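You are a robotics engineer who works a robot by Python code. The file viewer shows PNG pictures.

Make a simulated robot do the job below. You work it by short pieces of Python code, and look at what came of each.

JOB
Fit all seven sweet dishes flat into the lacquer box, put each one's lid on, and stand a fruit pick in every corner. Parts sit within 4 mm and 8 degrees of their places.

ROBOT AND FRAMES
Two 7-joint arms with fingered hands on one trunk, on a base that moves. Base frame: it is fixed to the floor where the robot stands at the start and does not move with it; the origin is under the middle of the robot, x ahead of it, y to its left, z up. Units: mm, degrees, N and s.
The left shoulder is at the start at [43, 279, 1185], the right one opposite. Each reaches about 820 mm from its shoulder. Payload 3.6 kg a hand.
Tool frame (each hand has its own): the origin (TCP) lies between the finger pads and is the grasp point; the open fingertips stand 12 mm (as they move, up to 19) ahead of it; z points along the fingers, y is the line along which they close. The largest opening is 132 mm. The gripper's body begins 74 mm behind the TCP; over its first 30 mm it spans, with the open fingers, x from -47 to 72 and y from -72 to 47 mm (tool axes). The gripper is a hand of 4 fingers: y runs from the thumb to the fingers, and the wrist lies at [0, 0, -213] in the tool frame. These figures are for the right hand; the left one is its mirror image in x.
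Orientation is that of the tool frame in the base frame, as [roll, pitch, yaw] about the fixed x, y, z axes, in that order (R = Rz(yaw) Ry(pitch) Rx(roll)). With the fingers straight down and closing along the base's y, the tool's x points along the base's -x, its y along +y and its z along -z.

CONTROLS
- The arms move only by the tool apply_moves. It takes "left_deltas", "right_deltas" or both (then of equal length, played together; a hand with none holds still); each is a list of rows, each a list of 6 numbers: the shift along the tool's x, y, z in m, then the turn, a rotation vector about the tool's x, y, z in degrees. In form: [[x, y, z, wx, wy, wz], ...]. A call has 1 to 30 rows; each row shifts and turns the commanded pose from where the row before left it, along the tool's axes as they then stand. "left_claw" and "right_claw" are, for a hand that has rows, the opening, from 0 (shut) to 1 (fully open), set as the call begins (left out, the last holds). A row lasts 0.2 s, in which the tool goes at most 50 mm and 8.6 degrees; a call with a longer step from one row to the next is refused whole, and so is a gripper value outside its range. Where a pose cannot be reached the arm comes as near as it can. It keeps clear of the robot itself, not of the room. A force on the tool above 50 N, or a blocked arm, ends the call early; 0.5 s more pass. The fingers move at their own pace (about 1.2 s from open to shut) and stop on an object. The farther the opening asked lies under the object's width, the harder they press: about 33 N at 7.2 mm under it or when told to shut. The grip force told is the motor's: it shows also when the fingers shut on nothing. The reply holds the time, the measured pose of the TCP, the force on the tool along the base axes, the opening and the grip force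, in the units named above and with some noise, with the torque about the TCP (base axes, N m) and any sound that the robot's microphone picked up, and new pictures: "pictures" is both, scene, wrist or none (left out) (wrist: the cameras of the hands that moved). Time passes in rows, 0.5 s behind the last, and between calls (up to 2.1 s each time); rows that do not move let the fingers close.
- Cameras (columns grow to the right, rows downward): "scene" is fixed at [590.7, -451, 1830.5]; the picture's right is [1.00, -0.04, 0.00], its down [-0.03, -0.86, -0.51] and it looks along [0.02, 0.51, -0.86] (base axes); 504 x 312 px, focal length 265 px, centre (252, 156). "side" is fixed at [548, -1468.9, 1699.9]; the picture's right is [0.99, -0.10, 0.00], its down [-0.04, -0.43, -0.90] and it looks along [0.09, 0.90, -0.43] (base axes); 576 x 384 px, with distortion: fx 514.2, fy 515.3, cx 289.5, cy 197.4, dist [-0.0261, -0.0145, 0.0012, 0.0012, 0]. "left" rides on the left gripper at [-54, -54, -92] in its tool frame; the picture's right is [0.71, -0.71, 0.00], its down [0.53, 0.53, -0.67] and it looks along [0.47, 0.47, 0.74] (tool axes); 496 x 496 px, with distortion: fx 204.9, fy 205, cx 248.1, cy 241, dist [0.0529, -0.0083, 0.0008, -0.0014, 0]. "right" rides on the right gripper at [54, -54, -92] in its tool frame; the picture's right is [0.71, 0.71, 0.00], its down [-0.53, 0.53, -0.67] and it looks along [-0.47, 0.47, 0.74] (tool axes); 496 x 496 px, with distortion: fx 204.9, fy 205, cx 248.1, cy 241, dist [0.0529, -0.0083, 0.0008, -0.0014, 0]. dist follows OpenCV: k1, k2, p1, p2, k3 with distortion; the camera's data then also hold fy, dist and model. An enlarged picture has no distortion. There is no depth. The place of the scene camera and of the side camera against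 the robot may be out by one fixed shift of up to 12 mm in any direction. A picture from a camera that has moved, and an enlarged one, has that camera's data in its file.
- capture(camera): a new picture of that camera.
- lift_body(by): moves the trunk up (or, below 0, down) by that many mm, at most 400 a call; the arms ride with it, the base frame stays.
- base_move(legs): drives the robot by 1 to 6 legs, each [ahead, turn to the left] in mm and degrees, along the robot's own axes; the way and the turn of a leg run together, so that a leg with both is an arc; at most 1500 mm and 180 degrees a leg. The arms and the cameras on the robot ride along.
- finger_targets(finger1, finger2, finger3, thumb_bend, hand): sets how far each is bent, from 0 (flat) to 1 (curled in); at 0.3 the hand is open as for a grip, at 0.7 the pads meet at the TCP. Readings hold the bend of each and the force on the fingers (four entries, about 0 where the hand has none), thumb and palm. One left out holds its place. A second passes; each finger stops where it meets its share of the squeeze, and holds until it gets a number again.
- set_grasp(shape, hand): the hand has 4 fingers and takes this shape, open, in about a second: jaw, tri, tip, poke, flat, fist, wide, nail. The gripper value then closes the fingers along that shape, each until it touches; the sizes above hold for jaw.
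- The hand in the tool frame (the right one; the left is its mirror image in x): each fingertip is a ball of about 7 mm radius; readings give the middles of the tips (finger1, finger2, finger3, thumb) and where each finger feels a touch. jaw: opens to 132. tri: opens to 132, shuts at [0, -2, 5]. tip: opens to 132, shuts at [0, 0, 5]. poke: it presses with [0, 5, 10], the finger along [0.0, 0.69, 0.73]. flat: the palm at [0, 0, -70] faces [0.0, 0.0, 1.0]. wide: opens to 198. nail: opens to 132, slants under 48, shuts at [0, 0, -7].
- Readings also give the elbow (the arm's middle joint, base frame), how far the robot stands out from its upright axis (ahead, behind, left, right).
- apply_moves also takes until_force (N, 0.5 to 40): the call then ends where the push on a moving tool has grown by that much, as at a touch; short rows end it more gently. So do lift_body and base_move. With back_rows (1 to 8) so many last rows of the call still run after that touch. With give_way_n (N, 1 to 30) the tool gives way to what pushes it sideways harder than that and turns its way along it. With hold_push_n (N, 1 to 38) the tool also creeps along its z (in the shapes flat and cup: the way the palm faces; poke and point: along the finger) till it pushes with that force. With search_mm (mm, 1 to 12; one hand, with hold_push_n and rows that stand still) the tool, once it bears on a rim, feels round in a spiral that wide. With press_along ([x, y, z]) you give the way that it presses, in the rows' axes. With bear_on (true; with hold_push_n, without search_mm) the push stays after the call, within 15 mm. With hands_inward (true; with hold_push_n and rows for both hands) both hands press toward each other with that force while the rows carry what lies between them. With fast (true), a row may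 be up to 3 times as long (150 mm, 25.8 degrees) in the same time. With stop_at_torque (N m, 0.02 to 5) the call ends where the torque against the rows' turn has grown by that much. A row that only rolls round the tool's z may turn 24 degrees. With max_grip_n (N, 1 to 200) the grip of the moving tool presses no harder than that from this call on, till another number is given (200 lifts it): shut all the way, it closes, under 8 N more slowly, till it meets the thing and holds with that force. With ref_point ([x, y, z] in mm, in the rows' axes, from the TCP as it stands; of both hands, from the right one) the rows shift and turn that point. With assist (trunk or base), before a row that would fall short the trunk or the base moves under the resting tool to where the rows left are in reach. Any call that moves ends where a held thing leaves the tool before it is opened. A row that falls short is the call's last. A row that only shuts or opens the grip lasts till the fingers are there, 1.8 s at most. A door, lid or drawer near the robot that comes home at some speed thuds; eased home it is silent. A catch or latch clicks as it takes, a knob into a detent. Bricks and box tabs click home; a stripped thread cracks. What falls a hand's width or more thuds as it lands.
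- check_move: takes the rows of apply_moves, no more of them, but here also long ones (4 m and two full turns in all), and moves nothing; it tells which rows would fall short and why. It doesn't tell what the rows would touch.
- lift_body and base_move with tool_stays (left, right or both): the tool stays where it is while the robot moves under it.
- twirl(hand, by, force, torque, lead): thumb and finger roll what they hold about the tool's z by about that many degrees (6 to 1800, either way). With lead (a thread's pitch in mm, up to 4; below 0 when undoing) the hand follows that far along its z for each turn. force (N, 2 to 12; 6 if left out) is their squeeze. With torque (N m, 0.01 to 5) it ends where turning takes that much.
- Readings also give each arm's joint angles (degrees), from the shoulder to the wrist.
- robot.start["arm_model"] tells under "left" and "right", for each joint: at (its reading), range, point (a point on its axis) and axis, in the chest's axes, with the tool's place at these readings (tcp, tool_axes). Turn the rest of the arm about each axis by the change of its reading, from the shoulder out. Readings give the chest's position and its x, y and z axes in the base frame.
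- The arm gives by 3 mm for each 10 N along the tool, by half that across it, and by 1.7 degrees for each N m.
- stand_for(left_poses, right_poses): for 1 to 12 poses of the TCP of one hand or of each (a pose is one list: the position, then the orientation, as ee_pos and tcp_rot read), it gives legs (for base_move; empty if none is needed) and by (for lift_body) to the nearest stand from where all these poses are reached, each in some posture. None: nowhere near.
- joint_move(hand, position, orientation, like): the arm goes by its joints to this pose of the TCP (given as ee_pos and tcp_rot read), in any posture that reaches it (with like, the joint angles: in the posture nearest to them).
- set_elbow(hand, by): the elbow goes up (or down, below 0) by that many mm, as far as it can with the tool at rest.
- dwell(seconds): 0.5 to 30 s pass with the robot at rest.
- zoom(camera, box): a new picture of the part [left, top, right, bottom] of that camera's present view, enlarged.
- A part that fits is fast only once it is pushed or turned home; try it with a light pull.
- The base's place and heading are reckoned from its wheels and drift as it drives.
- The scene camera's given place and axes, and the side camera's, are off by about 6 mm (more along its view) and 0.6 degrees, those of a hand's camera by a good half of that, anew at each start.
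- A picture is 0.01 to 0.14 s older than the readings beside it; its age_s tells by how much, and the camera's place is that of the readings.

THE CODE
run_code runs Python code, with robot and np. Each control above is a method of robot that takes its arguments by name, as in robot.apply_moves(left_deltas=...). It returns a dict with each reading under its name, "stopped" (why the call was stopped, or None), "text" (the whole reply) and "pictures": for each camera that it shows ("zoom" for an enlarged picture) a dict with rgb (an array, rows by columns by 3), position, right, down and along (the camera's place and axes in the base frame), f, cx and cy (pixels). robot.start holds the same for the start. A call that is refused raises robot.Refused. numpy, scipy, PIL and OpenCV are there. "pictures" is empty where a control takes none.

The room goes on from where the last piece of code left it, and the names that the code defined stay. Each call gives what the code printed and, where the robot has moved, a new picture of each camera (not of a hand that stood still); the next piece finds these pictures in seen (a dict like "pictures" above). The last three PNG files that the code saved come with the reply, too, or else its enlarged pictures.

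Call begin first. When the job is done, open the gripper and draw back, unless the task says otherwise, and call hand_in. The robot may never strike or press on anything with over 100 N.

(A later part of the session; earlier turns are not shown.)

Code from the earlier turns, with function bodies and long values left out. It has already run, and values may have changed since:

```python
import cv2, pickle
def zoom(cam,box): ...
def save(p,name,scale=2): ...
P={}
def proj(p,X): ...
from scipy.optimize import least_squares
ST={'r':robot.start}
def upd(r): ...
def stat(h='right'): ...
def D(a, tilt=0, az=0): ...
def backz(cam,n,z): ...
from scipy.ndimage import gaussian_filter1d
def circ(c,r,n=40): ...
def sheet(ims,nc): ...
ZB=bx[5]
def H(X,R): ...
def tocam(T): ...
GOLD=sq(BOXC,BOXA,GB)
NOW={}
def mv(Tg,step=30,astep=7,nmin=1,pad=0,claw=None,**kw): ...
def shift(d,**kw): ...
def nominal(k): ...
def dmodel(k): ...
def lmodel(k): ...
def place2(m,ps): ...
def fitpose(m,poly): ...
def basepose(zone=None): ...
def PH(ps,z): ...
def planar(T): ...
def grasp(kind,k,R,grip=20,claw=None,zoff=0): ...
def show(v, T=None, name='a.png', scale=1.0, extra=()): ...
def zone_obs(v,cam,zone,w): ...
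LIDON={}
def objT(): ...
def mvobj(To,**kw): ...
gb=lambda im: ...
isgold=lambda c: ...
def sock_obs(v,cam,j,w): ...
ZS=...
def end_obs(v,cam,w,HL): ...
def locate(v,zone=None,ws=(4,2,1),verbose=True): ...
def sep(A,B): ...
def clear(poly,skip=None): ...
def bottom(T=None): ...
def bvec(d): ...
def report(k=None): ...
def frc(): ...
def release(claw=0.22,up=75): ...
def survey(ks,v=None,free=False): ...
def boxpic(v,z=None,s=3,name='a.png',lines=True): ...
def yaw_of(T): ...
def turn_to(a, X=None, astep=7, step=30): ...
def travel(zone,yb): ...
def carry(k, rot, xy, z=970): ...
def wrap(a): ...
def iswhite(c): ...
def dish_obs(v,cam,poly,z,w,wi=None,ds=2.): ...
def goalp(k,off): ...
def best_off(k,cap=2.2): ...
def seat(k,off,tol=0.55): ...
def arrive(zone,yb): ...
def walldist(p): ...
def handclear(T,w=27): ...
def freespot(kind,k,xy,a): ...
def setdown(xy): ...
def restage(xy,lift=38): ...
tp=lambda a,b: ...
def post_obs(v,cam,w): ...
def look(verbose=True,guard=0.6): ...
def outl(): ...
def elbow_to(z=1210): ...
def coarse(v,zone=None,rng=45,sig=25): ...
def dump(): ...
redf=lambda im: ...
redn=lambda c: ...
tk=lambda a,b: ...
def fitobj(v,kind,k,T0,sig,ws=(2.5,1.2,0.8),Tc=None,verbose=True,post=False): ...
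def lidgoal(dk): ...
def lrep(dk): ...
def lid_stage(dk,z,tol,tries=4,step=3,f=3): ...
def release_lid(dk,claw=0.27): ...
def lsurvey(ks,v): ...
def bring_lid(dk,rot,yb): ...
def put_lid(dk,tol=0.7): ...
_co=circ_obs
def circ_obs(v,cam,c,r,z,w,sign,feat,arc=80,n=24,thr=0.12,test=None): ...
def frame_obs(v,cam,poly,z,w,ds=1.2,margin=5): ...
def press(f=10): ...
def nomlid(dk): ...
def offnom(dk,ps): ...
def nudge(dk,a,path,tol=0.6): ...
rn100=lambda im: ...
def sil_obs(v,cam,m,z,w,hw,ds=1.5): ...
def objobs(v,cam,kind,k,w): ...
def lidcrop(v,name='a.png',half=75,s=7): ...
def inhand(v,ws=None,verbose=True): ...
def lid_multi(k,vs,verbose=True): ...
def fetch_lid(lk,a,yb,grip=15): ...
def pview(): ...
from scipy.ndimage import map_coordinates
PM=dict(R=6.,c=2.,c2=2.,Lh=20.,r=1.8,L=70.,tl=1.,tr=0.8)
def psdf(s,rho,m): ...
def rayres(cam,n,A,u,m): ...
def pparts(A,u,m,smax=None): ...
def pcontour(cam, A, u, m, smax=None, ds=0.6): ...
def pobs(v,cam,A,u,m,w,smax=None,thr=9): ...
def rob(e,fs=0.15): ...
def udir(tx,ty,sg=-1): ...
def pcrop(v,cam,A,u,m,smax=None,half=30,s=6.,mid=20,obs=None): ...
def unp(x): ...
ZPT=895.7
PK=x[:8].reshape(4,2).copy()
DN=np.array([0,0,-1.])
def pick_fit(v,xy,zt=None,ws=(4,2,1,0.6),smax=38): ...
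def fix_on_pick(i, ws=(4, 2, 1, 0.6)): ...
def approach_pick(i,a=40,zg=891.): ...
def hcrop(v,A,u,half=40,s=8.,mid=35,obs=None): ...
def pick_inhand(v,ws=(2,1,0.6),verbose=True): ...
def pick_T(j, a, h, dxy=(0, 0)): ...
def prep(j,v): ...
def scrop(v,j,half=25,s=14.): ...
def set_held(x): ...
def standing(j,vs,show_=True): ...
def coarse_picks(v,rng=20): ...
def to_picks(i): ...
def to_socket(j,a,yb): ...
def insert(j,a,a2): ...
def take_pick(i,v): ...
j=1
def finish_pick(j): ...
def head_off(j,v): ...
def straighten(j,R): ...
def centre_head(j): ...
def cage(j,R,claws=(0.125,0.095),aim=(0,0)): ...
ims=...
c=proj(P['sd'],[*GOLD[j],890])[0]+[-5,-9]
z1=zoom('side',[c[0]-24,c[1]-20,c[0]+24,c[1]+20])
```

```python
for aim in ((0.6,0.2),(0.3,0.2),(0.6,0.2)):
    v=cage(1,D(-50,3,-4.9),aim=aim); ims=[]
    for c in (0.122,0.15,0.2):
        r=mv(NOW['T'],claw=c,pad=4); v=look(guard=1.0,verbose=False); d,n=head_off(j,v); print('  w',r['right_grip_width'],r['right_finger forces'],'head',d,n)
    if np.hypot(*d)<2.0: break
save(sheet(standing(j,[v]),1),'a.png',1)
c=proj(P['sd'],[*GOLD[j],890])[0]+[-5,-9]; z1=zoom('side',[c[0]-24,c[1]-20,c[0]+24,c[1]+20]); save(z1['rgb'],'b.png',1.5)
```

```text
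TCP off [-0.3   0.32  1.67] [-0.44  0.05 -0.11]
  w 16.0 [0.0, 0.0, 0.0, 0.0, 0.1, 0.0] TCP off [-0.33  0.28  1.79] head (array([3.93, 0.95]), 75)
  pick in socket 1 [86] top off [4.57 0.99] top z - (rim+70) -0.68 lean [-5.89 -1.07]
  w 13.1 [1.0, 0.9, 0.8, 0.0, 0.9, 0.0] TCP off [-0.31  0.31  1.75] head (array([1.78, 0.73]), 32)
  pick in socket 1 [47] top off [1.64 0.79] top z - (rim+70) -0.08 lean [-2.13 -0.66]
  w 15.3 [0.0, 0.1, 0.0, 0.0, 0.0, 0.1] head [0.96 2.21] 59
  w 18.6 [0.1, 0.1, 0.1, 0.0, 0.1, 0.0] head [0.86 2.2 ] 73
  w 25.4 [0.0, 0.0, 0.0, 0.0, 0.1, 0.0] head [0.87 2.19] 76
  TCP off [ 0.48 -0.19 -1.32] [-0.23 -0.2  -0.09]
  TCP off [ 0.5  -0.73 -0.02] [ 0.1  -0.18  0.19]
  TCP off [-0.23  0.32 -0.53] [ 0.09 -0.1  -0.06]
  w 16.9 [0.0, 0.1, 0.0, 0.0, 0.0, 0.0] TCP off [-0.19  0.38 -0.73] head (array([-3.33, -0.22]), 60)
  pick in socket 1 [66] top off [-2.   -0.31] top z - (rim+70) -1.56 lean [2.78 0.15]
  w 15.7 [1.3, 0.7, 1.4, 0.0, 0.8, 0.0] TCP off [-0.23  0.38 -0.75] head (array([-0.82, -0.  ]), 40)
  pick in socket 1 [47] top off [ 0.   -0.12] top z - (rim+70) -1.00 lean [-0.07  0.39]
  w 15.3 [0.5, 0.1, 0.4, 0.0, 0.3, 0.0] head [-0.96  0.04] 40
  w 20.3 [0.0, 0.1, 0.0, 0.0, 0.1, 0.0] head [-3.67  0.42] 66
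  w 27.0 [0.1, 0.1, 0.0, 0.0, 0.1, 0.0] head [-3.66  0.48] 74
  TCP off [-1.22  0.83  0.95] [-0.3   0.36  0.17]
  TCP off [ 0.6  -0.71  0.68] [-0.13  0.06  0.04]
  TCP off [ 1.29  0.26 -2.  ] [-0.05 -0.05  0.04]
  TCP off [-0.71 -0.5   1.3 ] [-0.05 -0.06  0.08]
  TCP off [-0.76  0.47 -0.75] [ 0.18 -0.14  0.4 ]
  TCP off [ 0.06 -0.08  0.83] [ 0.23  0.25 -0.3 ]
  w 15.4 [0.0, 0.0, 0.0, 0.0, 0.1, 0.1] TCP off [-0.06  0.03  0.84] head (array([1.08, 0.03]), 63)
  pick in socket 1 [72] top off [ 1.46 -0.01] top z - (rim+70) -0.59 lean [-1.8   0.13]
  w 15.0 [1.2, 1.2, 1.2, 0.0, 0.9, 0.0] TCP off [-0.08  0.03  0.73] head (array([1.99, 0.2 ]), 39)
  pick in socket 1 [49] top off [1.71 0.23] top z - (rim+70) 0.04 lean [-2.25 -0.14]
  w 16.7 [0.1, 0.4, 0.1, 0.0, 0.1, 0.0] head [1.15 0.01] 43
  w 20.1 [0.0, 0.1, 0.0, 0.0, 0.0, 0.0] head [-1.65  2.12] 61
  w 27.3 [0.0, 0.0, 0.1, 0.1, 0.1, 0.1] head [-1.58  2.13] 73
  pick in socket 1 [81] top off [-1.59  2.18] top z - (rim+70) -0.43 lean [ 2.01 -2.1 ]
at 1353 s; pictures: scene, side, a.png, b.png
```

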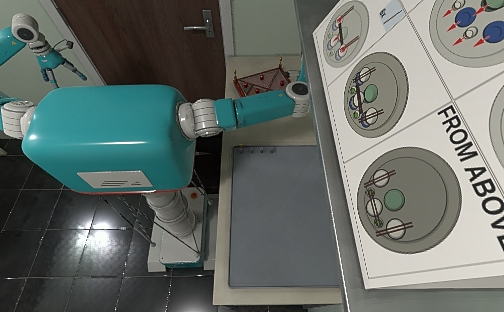

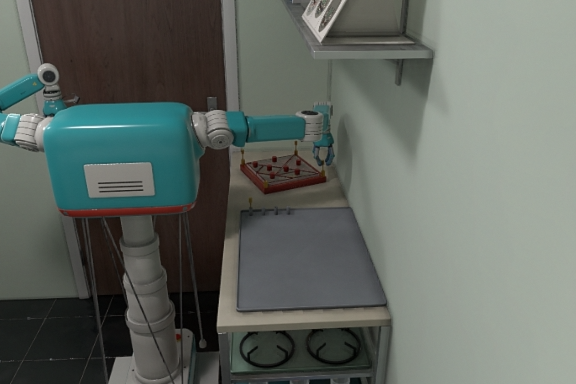

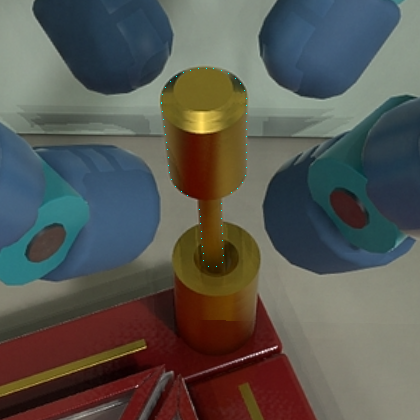

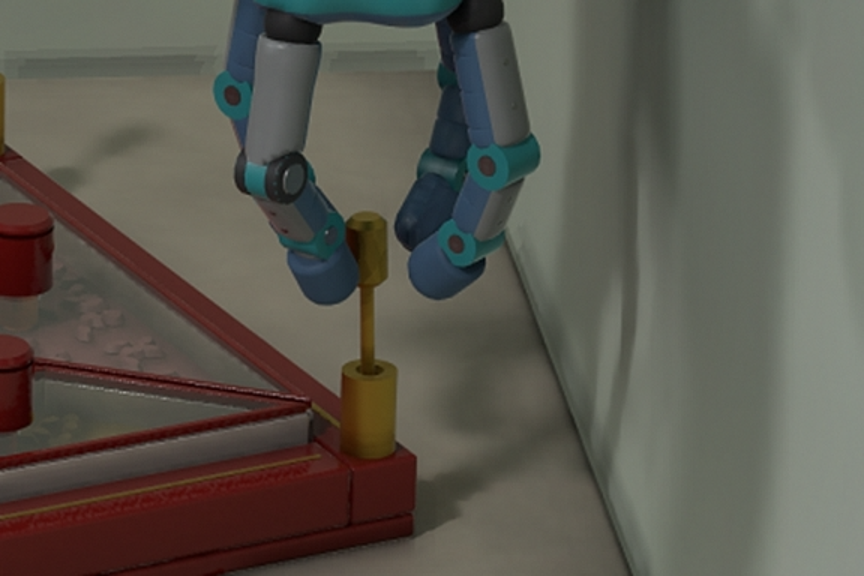

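```python
shift([0,0,30],step=5,until_force=3); v=look(guard=1.0); print(head_off(1,v))
shift([-60,0,40],step=15); 
v=to_picks(0); stat()
save(pcrop(v,tocam(v['Tc']),np.r_[PK[0],ZPT],DN,PM,smax=42,half=40,s=6.),'a.png',1)
```

```text
loc 88 mad 0.011 sd [0.42 0.27 0.7 ]
(array([-1.63,  2.26]), 68)
 loc 128 mad 0.022 sd [0.37 0.38 0.65]
 drove -211 turn 0.0
(array([ 194.32, -173.65,   86.21]), np.float64(60.74507994562856), np.float64(1.1084434463349737))
 coarse picks [ 0. -2.] score 11.4
   0 [0.03 1.02]
 pick 0 n 59 mad 0.065 shift [ 1.29 -0.63] TCP-pick [-0.11 -0.62 47.99]
 pick 0 n 72 mad 0.071 shift [-0.68 -0.92] TCP-pick [ 0.53 -1.04 21.74]
 pick 0 n 96 mad 0.070 shift [-0.1   2.07] TCP-pick [ 0.31  0.11 -6.62]
 pick 0 n 97 mad 0.103 shift [ 1.16 -0.69] TCP-pick [ 0.34  0.51 -5.39]
[-0.1   0.09  0.16] [[ 21.5   0.2   4.7]
 [ -0.1  21.1   5.1]
 [-20.8   0.4   4. ]
 [  0.4 -20.8   4.3]] 30.2
right pos [656.1, 52.3, 890.2] rot [-179.8, -0.1, -148.6] F [0.3, 0.3, 0.1] T [0.0, 0.03, 0.01] w 30.2 gf 0.1 q [26.7, 77.1, -34.3, 124.7, 76.3, -88.2, 5.1] base [212.0, -198.5, 77.4]
at 1372 s; pictures: scene, right, left, side, a.png
```

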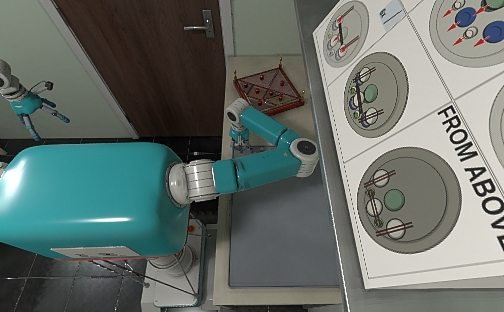

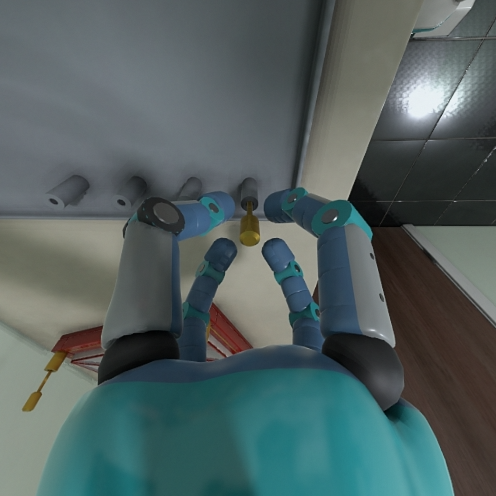

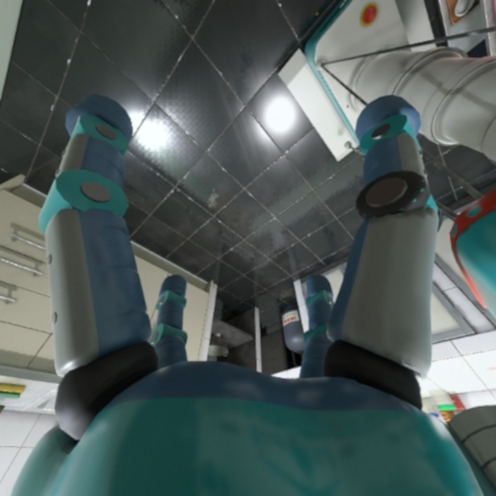

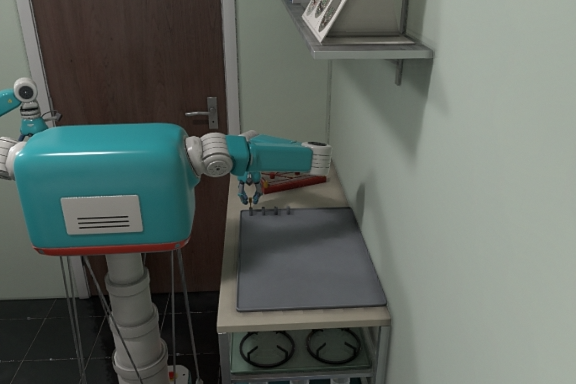

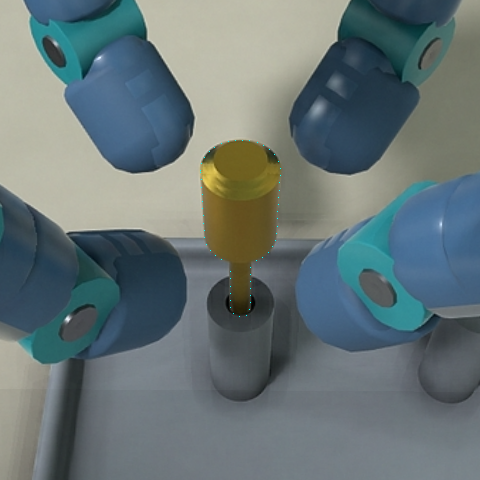

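```python
v=take_pick(0,v); import shutil; shutil.copy('a.png','b.png')
j=0;a=140
shift([0,0,1005-NOW['T'][2,3]]); turn_to(40,[700,200,1005])
v=arrive('box',0); show(v,extra=outl()+[circ([*g,ZS],8) for g in GOLD],name='c.png',scale=0.7)
T=pick_T(j,a,65); turn_to(a,T[:3,3]); v=look(guard=1.0); prep(j,v)
mv(pick_T(j,a,15),step=12,until_force=3); v=look(guard=1.0); prep(j,v); ims=[scrop(v,j,20,12.)]
mv(pick_T(j,a,4),step=4,until_force=2.5); v=look(guard=1.0); e,at=prep(j,v); ims.append(scrop(v,j,20,12.))
save(sheet(ims,2),'a.png',1); stat()
```

```text
grip 6.6 [10.3, 11.0, 9.7, 0.0, 11.9, 0.0] [-0.08  0.92  4.7 ] [ 0.26 -0.46  0.22]
[ 0.5 -0.3 -0.5]
[ 0.7  0.3 -0.8]
 start [ 0.6   0.82 -5.39 -0.11  0.1 ]
  in hand top [ 0.08  1.49 -5.67] tilt [-0.39 -0.79] tip [-0.4   0.53 64.32] n 28 52 7 mad 0.129
 drove 172 turn 0.0
 coarse (408.4554973243722, 0.0, 1, -2)
 loc box 159 [0] 3 mad 0.024 d [ 0.1   0.09 -0.89 -0.03] sd [0.35 0.28 0.27 0.02] TCP [ 711.04  368.47 1003.25]
 base [204.32  -1.68  85.88] gap 65 dh 0.8
 loc 138 mad 0.025 sd [0.43 0.34 0.6 ]
  tip-socket [ 0.14  1.3  65.44] at mouth [0.14 1.3 ] lean [0.16 0.63] F [-0.58  0.14 -0.44]
 loc 135 mad 0.026 sd [0.39 0.28 0.53]
  tip-socket [-0.99 -0.23 15.03] at mouth [-0.99 -0.23] lean [0.05 0.26] F [ 0.14 -0.19  0.02]
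 loc 133 mad 0.020 sd [0.38 0.26 0.51]
  tip-socket [-0.12  0.26  3.16] at mouth [-0.12  0.26] lean [0.09 0.15] F [-0.04 -0.33 -0.49]
right pos [759.0, 220.9, 937.4] rot [179.4, -0.5, -48.5] F [-0.5, -0.2, -0.1] T [-0.02, -0.04, 0.0] w 6.9 gf 11.8 q [25.0, 84.8, -26.0, 116.6, 85.9, -89.2, -108.2] base [248.9, -32.6, 77.1]
at 1393 s; pictures: scene, right, left, side, b.png, c.png, a.png
```

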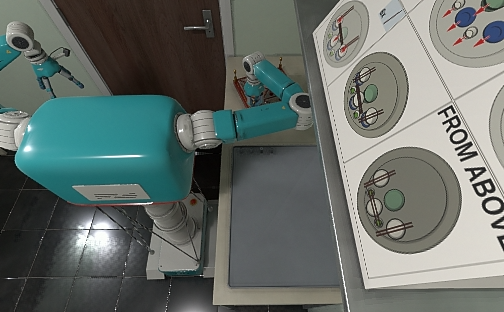

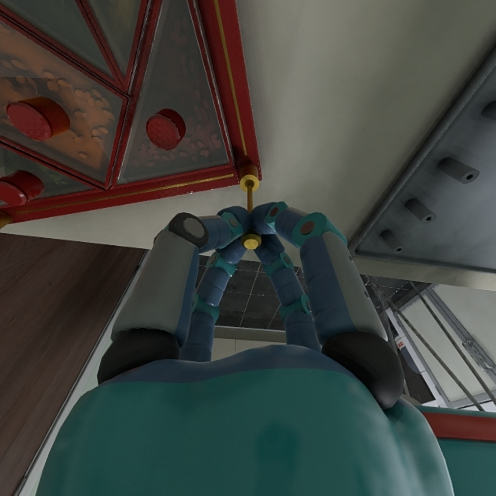

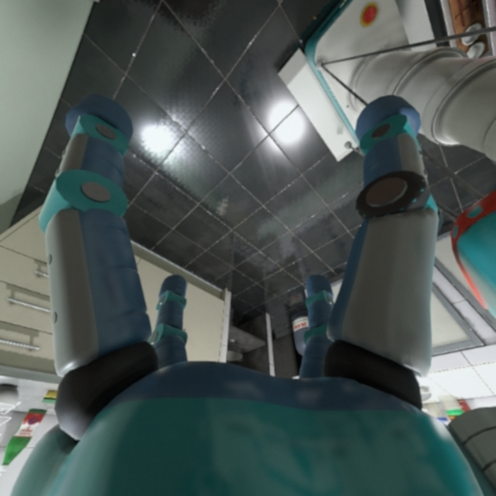

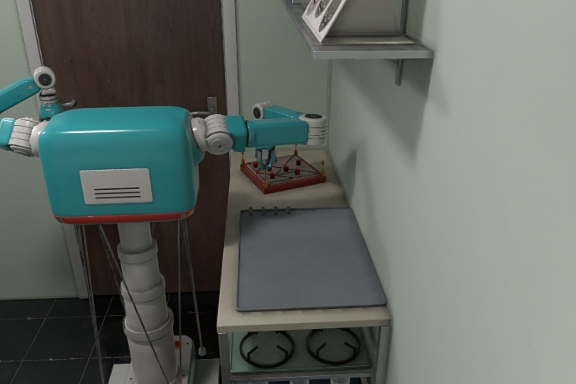

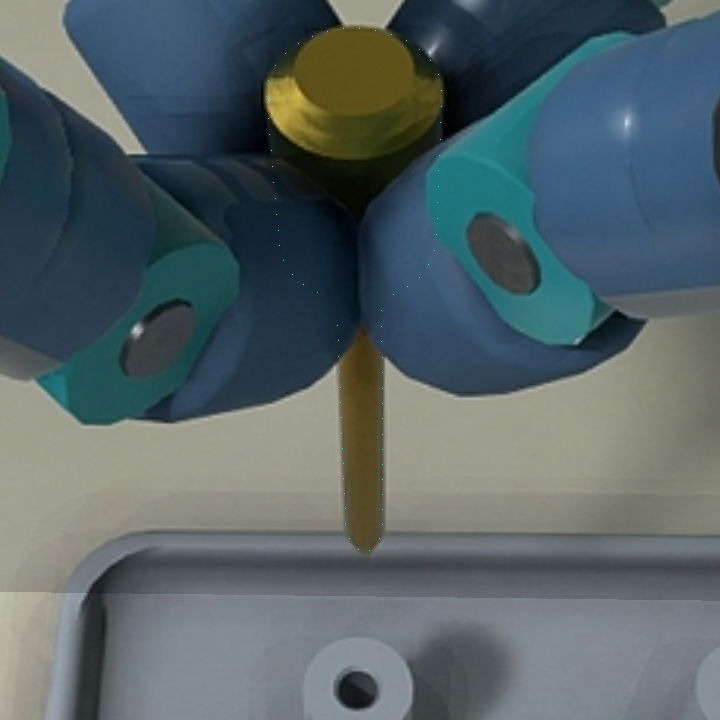

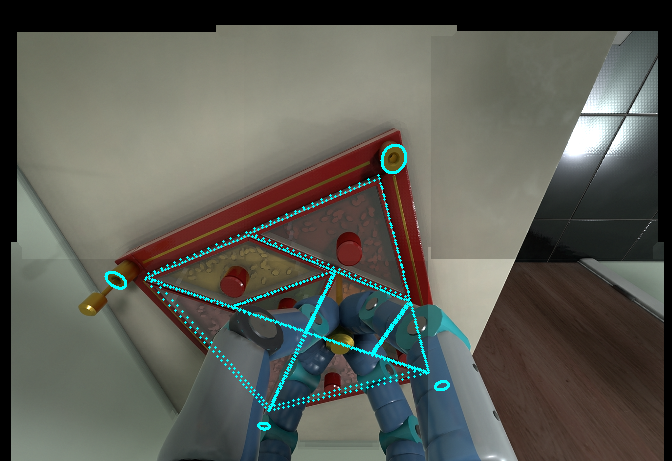

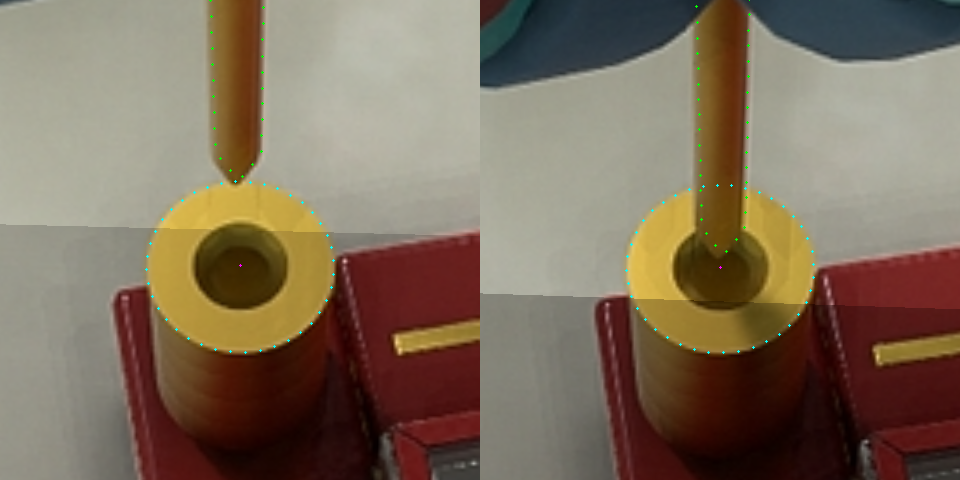

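```python
print(insert(0,140,80)); v=look(guard=1.0); print(head_off(0,v))
```

```text
loc 108 mad 0.019 sd [0.41 0.25 0.69]
  tip-socket [ 0.63  0.84 -9.55] at mouth [0.63 0.88] lean [ 0.   -0.19] F [-0.29 -0.02  0.13]
STOPPED: stopped in row 12 (right hand): the force on the tool changed by as much as was asked; the commanded pose now lies on the row's line, as far along as the tool got
 loc 87 mad 0.024 sd [0.4  0.23 0.66]
  tip-socket [ -0.69  -0.45 -25.08] at mouth [-0.71 -0.37] lean [ 0.04 -0.19] F [0.03 0.08 2.27]
 push: sank 0.8 [-0.1  0.5  3.8]
 eased [0.1 0.6 2. ]
 light grip 6.8 [2.6, 3.5, 2.8, 0.0, 4.5, 0.1] [-0.05  0.77  3.3 ]
 open 25.1 [-0.07 -0.14  0.88]
 loc 111 mad 0.018 sd [0.4  0.26 0.69]
 loc 60 mad 0.014 sd [0.36 0.41 0.77]
  pick in socket 0 [73, 65] top off [-0.25 -1.6 ] top z - (rim+70) -0.28 lean [0.26 1.45]
True
 loc 60 mad 0.012 sd [0.36 0.41 0.77]
(array([-0.34, -1.49]), 64)
at 1409 s; pictures: scene, right, side, a.png
```

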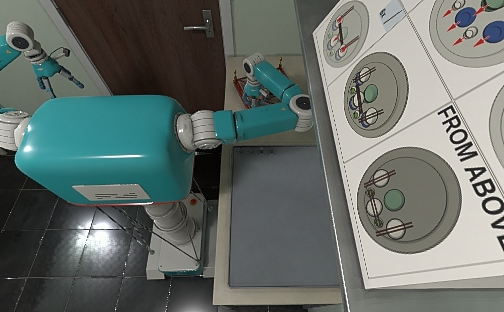

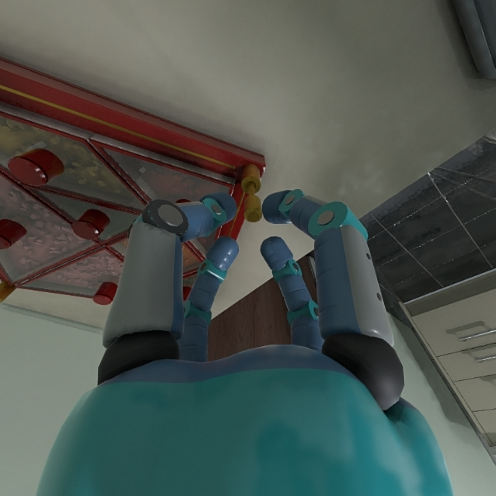

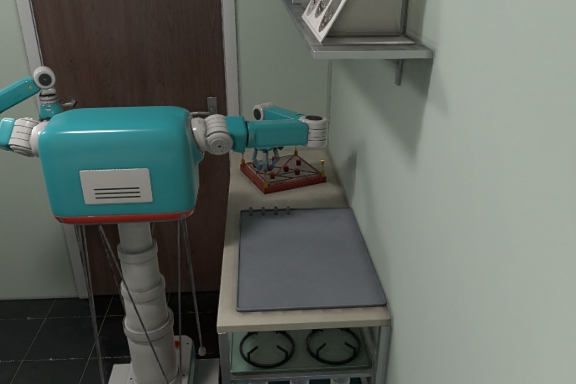

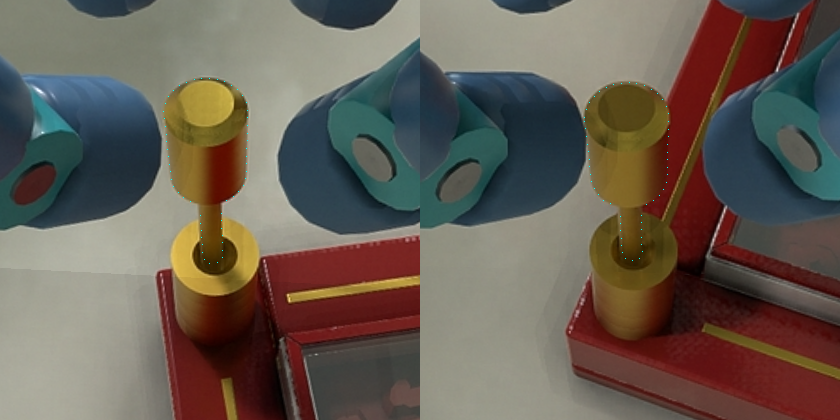

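```python
shift([0,0,60],step=12); turn_to(40,[735,420,1000]); v=arrive('box',90)
FV=[]
for a,X in ((40,[750,500,985]),(40,[760,570,985]),(130,[735,490,985]),(-50,[775,480,985]),(-140,[760,460,985]),(-140,[750,400,985])):
    turn_to(a,X); v=look(guard=1.0); FV.append(v)
for k in LIDON: lid_multi(k,FV)
ims=[]
for j in range(4):
    vs=[v for v in FV if len(pobs(v,tocam(v['Tc']),np.r_[GOLD[j],ZB+70],DN,PM,3.,smax=44))>25]
    print(j,len(vs))
    if vs: ims+=standing(j,vs)[:2]
save(sheet(ims,4),'b.png',1)
show(FV[0],extra=outl())
```

```text
drove 93 turn 0.0
 coarse (735.854213041247, 0.0, 0, -2)
 loc box 118 [] 2 mad 0.024 d [-0.36 -0.4   0.03 -0.  ] sd [0.42 0.26 0.1  0.03] TCP [741.93 510.22 999.8 ]
 base [213.12  96.39  86.36] gap 65 dh 1.3
 loc 118 mad 0.032 sd [0.39 0.25 0.09]
 loc 143 mad 0.029 sd [0.39 0.24 0.08]
 loc 109 mad 0.024 sd [0.26 0.41 0.08]
 loc 125 mad 0.021 sd [0.23 0.4  0.07]
 loc 107 mad 0.039 sd [0.41 0.26 0.08]
 loc 128 mad 0.022 sd [0.39 0.28 0.09]
  lid S1 [140   3 166] off nominal [ 1.31  0.09 -0.15] z 3.47 corner z [3.56 2.6  4.26] inset 0.02 sd z 0.16
  lid Q [  7 195 196  55] off nominal [ 0.26 -0.08  0.28] z 2.72 corner z [2.73 3.6  2.71 1.84] inset -0.05 sd z 0.14
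  lid P [321  24   7 104] off nominal [ 0.64  0.76 -0.28] z 3.34 corner z [3.38 2.08 3.29 4.59] inset -0.06 sd z 0.14
  lid S2 [145   4 183] off nominal [-0.76  0.33 -0.3 ] z 2.20 corner z [2.51 1.94 2.15] inset 0.03 sd z 0.13
  lid L2 [405  14 273] off nominal [-0.09  1.54  0.01] z 2.53 corner z [2.74 2.57 2.27] inset -0.13 sd z 0.09
  lid L1 [345 278 260] off nominal [1.38 0.57 0.06] z 2.29 corner z [2.3  2.36 2.2 ] inset -0.02 sd z 0.10
  lid M [  4 339   0] off nominal [-0.27 -0.74  0.11] z 2.23 corner z [2.09 2.45 2.15] inset 0.00 sd z 0.59
0 3
  pick in socket 0 [139, 131, 35] top off [-0.19 -1.35] top z - (rim+70) 0.14 lean [0.2 1.1]
1 3
  pick in socket 1 [33, 123, 125] top off [-2.05  2.29] top z - (rim+70) -0.21 lean [ 2.62 -2.51]
2 2
  pick in socket 2 [111, 137] top off [-0.7   0.24] top z - (rim+70) 0.37 lean [0.78 0.76]
3 2
  pick in socket 3 [127, 131] top off [-0.3   0.88] top z - (rim+70) -0.36 lean [ 0.42 -0.3 ]
at 1433 s; pictures: scene, right, left, side, b.png, a.png
```

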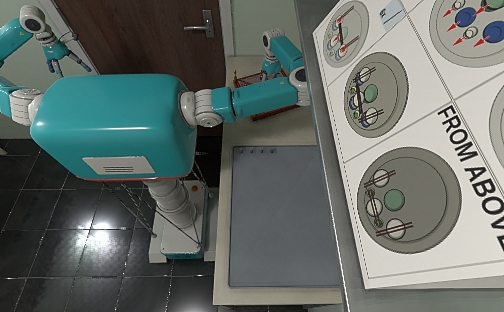

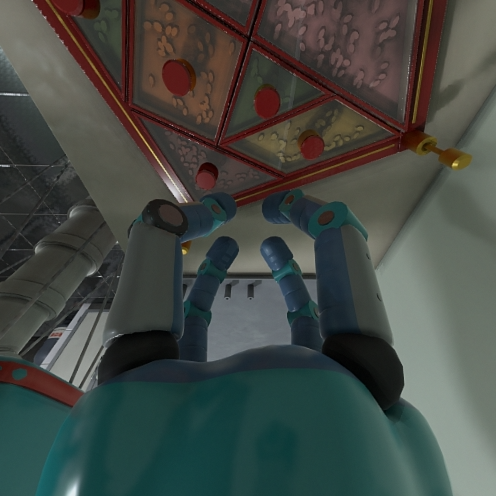

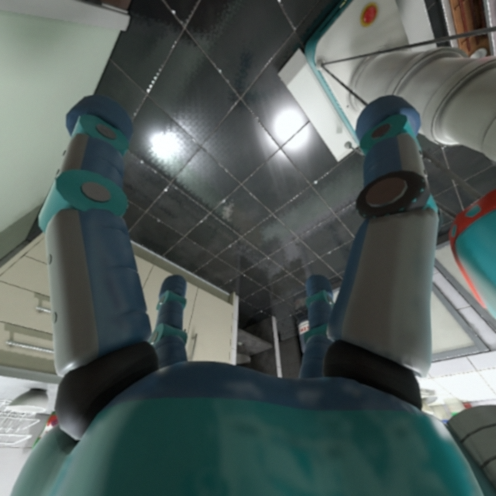

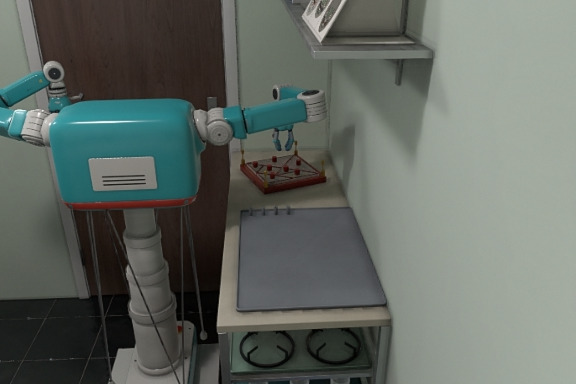

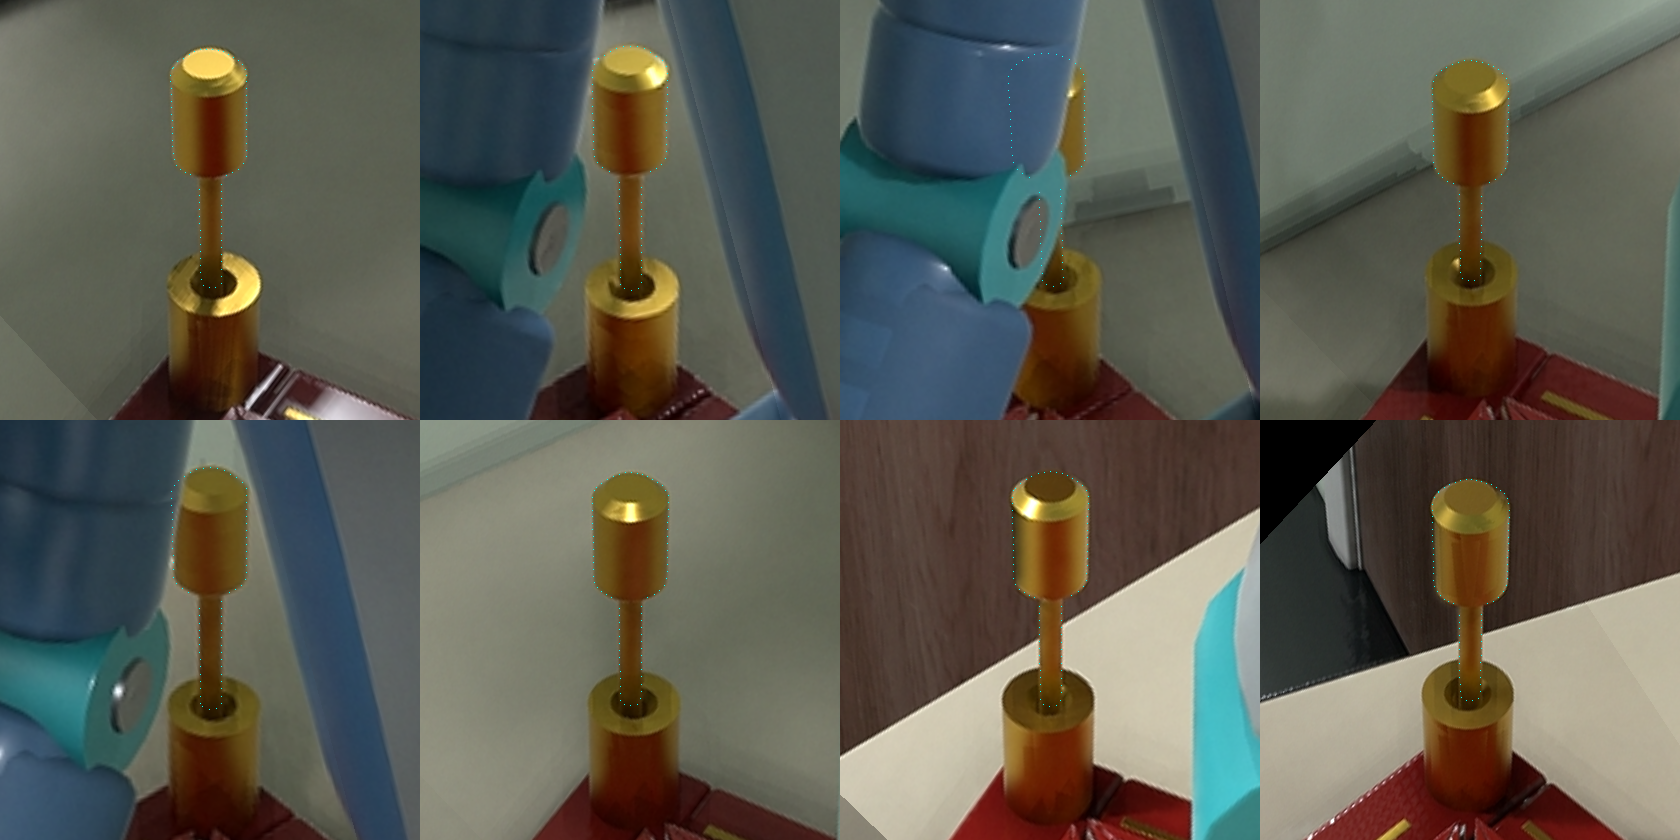

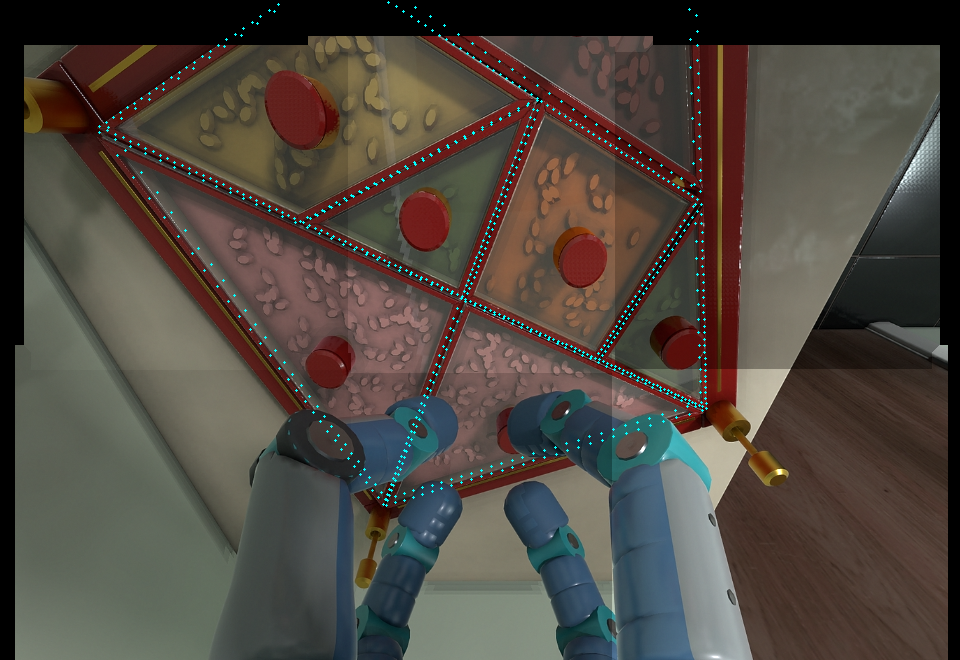

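```python
redf=lambda im:(im[...,0]-im[...,1])/(im[...,0]+im[...,1]+10)
def knob_fit(k,vs,R0=10.):
    x=np.r_[LIDON[k][:2],880.,R0]
    for w in (3,1.5,0.8):
        O=[]
        for v in vs:
            cam=tocam(v['Tc']); o=_co(v,cam,x[:2],x[3],x[2],w,-1,redf,80,30,0.08,lambda a,b:redf(a)>0.42 and redf(b)<0.35)
            if len(o)>12: O.append((cam,o))
        s=least_squares(lambda p:np.r_[rob(np.concatenate([np.linalg.norm(backz(c,o,p[2])[:,:2]-p[:2],axis=1)-p[3] for c,o in O]),max(0.15,w/3))/0.2,(p[3]-R0)/RSD],x); x=s.x
    return x,[len(o) for c,o in O],np.median(np.abs(s.fun))*0.2
RSD=2.
res_={k:knob_fit(k,FV) for k in LIDON}
for k,(x,n,m) in res_.items(): print(k,x,n,'%.2f'%m)
R0=np.median([r[0][3] for r in res_.values()]); RSD=0.01
for k in LIDON:
    x,n,m=knob_fit(k,FV,R0); print(k,'knob z %.2f'%x[2],'off lid centre',x[:2]-LIDON[k][:2],n)
turn_to(40,[760,480,1060])
z1=zoom('side',[232,135,336,200]); save(z1['rgb'],'a.png',2)
z2=zoom('side',[262,158,332,200]); save(z2['rgb'],'b.png',2)
```

```text
S1 [768.19 447.31 877.46  10.5 ] [29, 30, 19] 0.03
Q [700.8  468.32 877.83  10.46] [30, 27, 29] 0.02
P [808.34 408.84 876.73  10.13] [23, 17] 0.10
S2 [645.48 512.69 877.08  11.11] [16, 16] 0.19
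L2 [733.64 560.26 877.24   9.84] [30, 15] 0.05
L1 [794.53 471.9  961.04   5.92] [30] 0.06
M [702.13 406.45 915.1    8.58] [30] 0.04
S1 knob z 879.07 off lid centre [-0.   -0.81] [29, 30, 19]
Q knob z 879.31 off lid centre [ 0.01 -0.16] [30, 28, 28]
P knob z 876.84 off lid centre [-0.57 -0.81] [20, 18]
S2 knob z 879.15 off lid centre [-1.27 -0.82] [14, 14]
L2 knob z 878.59 off lid centre [-0.02 -0.37] [30, 13, 14]
L1 knob z 869.50 off lid centre [4.3  4.46] [27]
M knob z 884.14 off lid centre [-0.11  3.51] [23]
at 1439 s; pictures: scene, right, side, a.png, b.png
```

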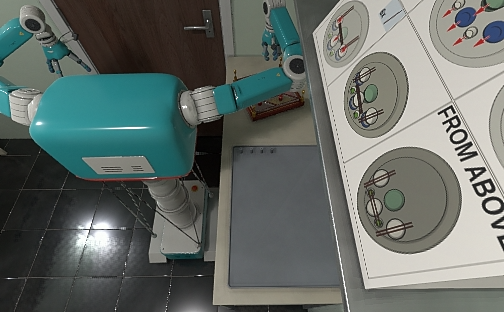

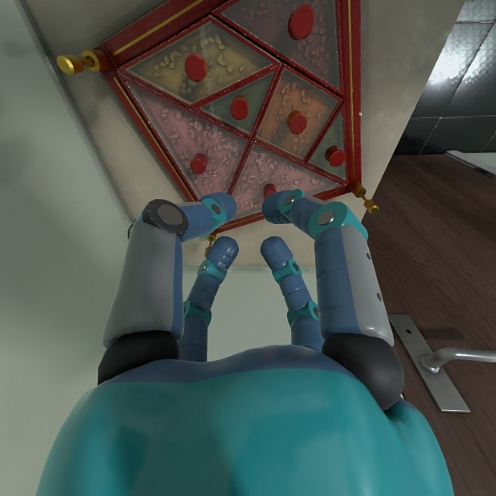

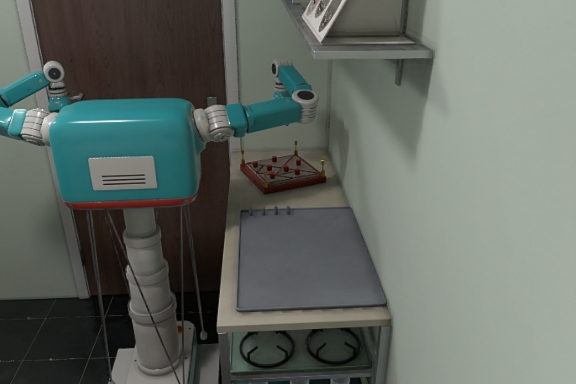

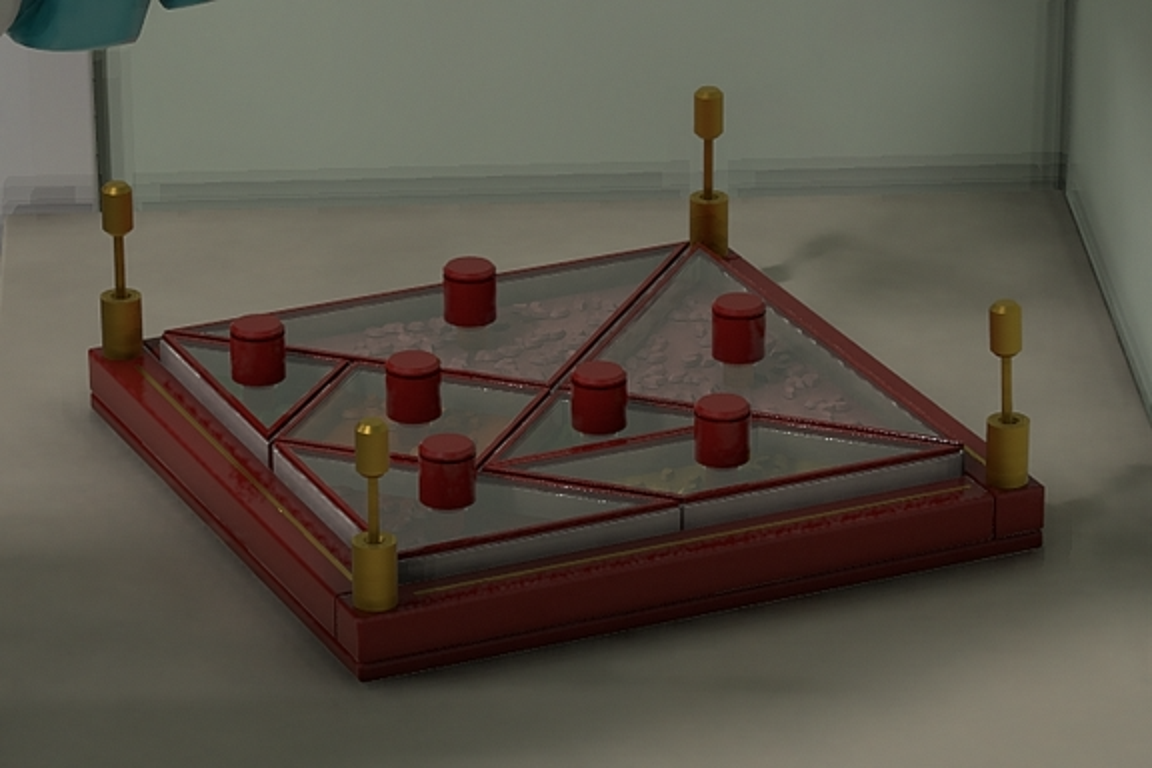

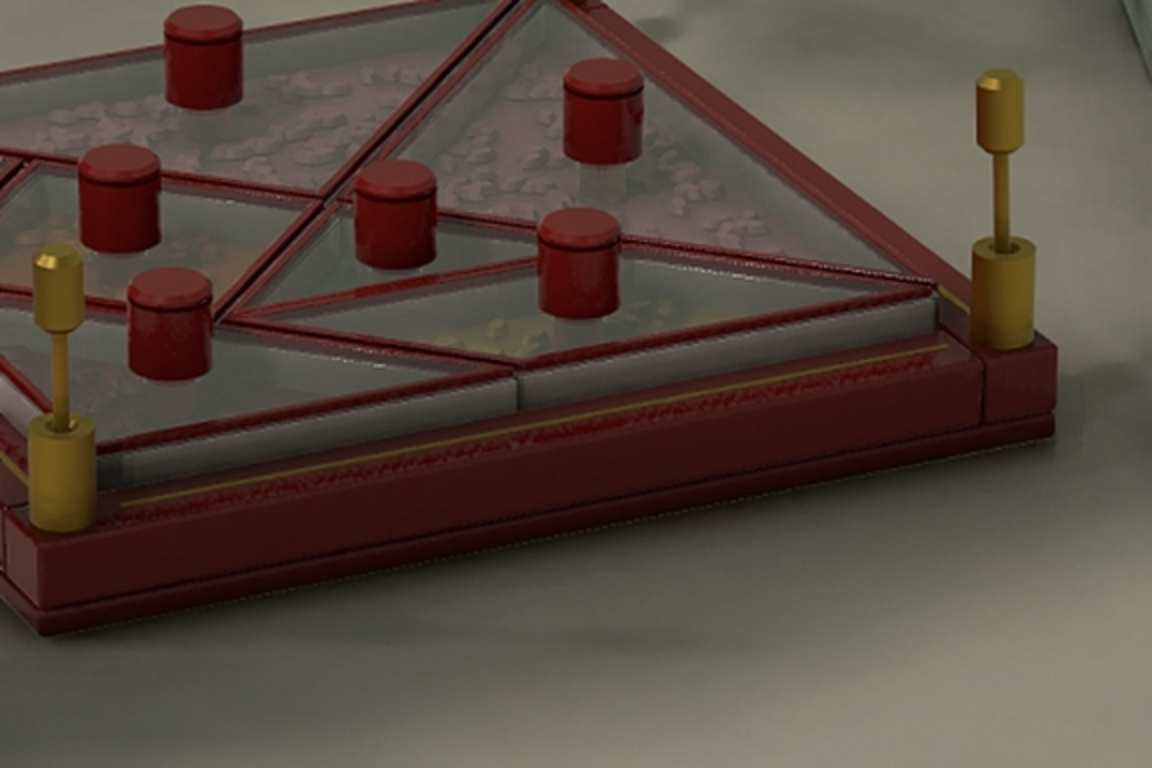

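```python
Z=[zoom('side',[232,135,328,199]) for _ in range(4)]; z=Z[0]; im=np.mean([q['rgb'] for q in Z],0).astype(np.float32)
# align the side camera on the four socket bodies/pick tops, then read the knobs
tops={0:(-0.19,-1.35),1:(-2.05,2.29),2:(-0.7,0.24),3:(-0.3,0.88)}
sc=104/96*im.shape[1]/1152
def edge1(c,d,feat,w,n=(-1,0,1)):
    t=np.arange(-w,w+.01,0.1); nn=np.array([-d[1],d[0]]); G=c+t[:,None,None]*d+np.array(n)[None,:,None]*nn
    val=np.stack([map_coordinates(im[...,k],[G[...,1],G[...,0]],order=1) for k in range(3)],-1).mean(1); g=-gaussian_filter1d(feat(val),6,order=1); k=np.argmax(g); return c+t[k]*d
def toprow(c0,feat,hw,dy):
    l=edge1(c0+[-hw,dy],np.array([-1.,0]),feat,4); r=edge1(c0+[hw,dy],np.array([1.,0]),feat,4); u=(l[0]+r[0])/2
    return np.array([u,edge1(np.array([u,c0[1]]),np.array([0,-1.]),feat,5)[1]])
def predtop(xy,zt,r):
    q=proj(z,circ([*xy,zt],r)); return np.array([proj(z,[*xy,zt-6])[0][0],q[:,1].min()])
P0=np.array([predtop(GOLD[j]+tops[j],ZB+69.8,4) for j in range(4)])
seenpx=np.array([(372,419),(1005,298),(709,86),(117,180)])*sc
Q0=np.array([toprow(p,gb,7.5,12) for p in seenpx]); A_=np.linalg.lstsq(np.c_[P0,np.ones(4)],Q0,rcond=None)[0]; print('picks resid px',np.c_[P0,np.ones(4)]@A_-Q0)
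rf=lambda v:v[...,0]-v[...,1]
for k in LIDON:
    p=np.r_[predtop(LIDON[k][:2],880.,9.),1]@A_; p1=np.r_[predtop(LIDON[k][:2],881.,9.),1]@A_; q=toprow(p,rf,14.5,18)
    print(k,'dx px %.2f'%(q[0]-p[0]),'knob z %.2f'%(880+(q[1]-p[1])/(p1[1]-p[1])))
```

```text
picks resid px [[-0.12 -1.32]
 [ 0.12  1.41]
 [-0.14 -1.55]
 [ 0.13  1.46]]
S1 dx px -3.15 knob z 880.31
Q dx px -3.00 knob z 881.40
P dx px -3.15 knob z 879.92
S2 dx px -3.25 knob z 877.23
L2 dx px -3.10 knob z 877.66
L1 dx px -3.05 knob z 876.51
M dx px -3.15 knob z 880.46
at 1439 s; pictures: 4244_zoom.png, 4245_zoom.png, 4246_zoom.png
```

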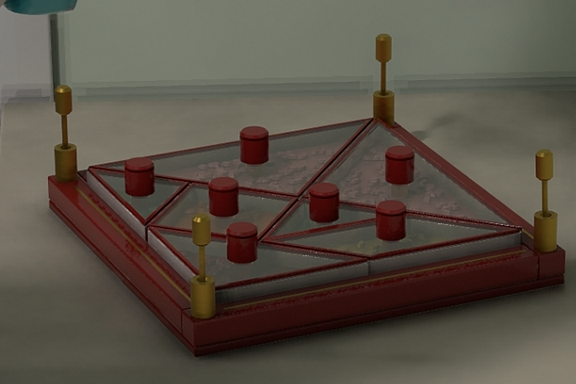

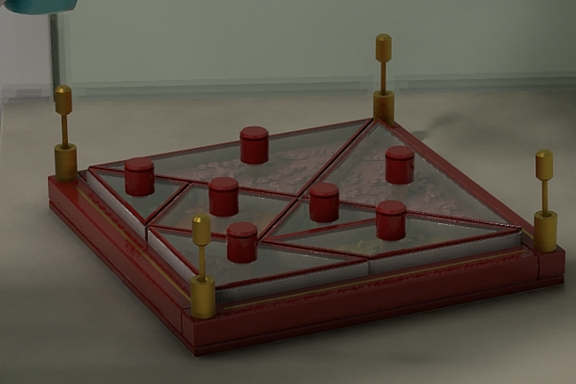

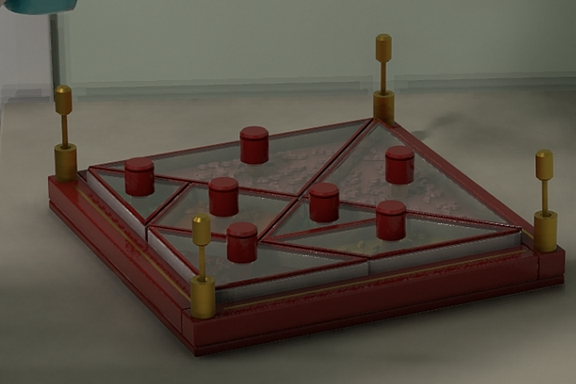

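```python
seenpx=np.array([(202,214),(544,150),(383,34),(63,86)],float)
Q0=np.array([toprow(p,gb,8,14) for p in seenpx]); A_=np.linalg.lstsq(np.c_[P0,np.ones(4)],Q0,rcond=None)[0]; print('picks resid px',np.c_[P0,np.ones(4)]@A_-Q0,A_)
vis=cv2.resize(np.clip(im*1.5,0,255).astype(np.uint8),None,fx=2,fy=2,interpolation=cv2.INTER_CUBIC); pts=list(Q0)
for k in LIDON:
    p=np.r_[predtop(LIDON[k][:2],880.,9.),1]@A_; p1=np.r_[predtop(LIDON[k][:2],881.,9.),1]@A_; q=toprow(p,rf,14.5,18); pts.append(q)
    print(k,'dx px %.2f'%(q[0]-p[0]),'knob z %.2f'%(880+(q[1]-p[1])/(p1[1]-p[1])))
for q in pts: cv2.circle(vis,(int(round(q[0]*2+.5)),int(round(q[1]*2+.5))),1,(0,255,255),-1)
save(vis,'a.png',1)
```

```text
picks resid px [[-0.18  0.08]
 [ 0.2  -0.08]
 [-0.22  0.09]
 [ 0.2  -0.08]] [[  0.98  -0.02]
 [  0.1    0.97]
 [-63.93 -29.51]]
S1 dx px -3.05 knob z 878.09
Q dx px -3.10 knob z 878.39
P dx px -3.25 knob z 878.49
S2 dx px -3.50 knob z 878.37
L2 dx px -3.00 knob z 878.42
L1 dx px -3.00 knob z 878.52
M dx px -2.40 knob z 878.73
at 1439 s; pictures: a.png
```

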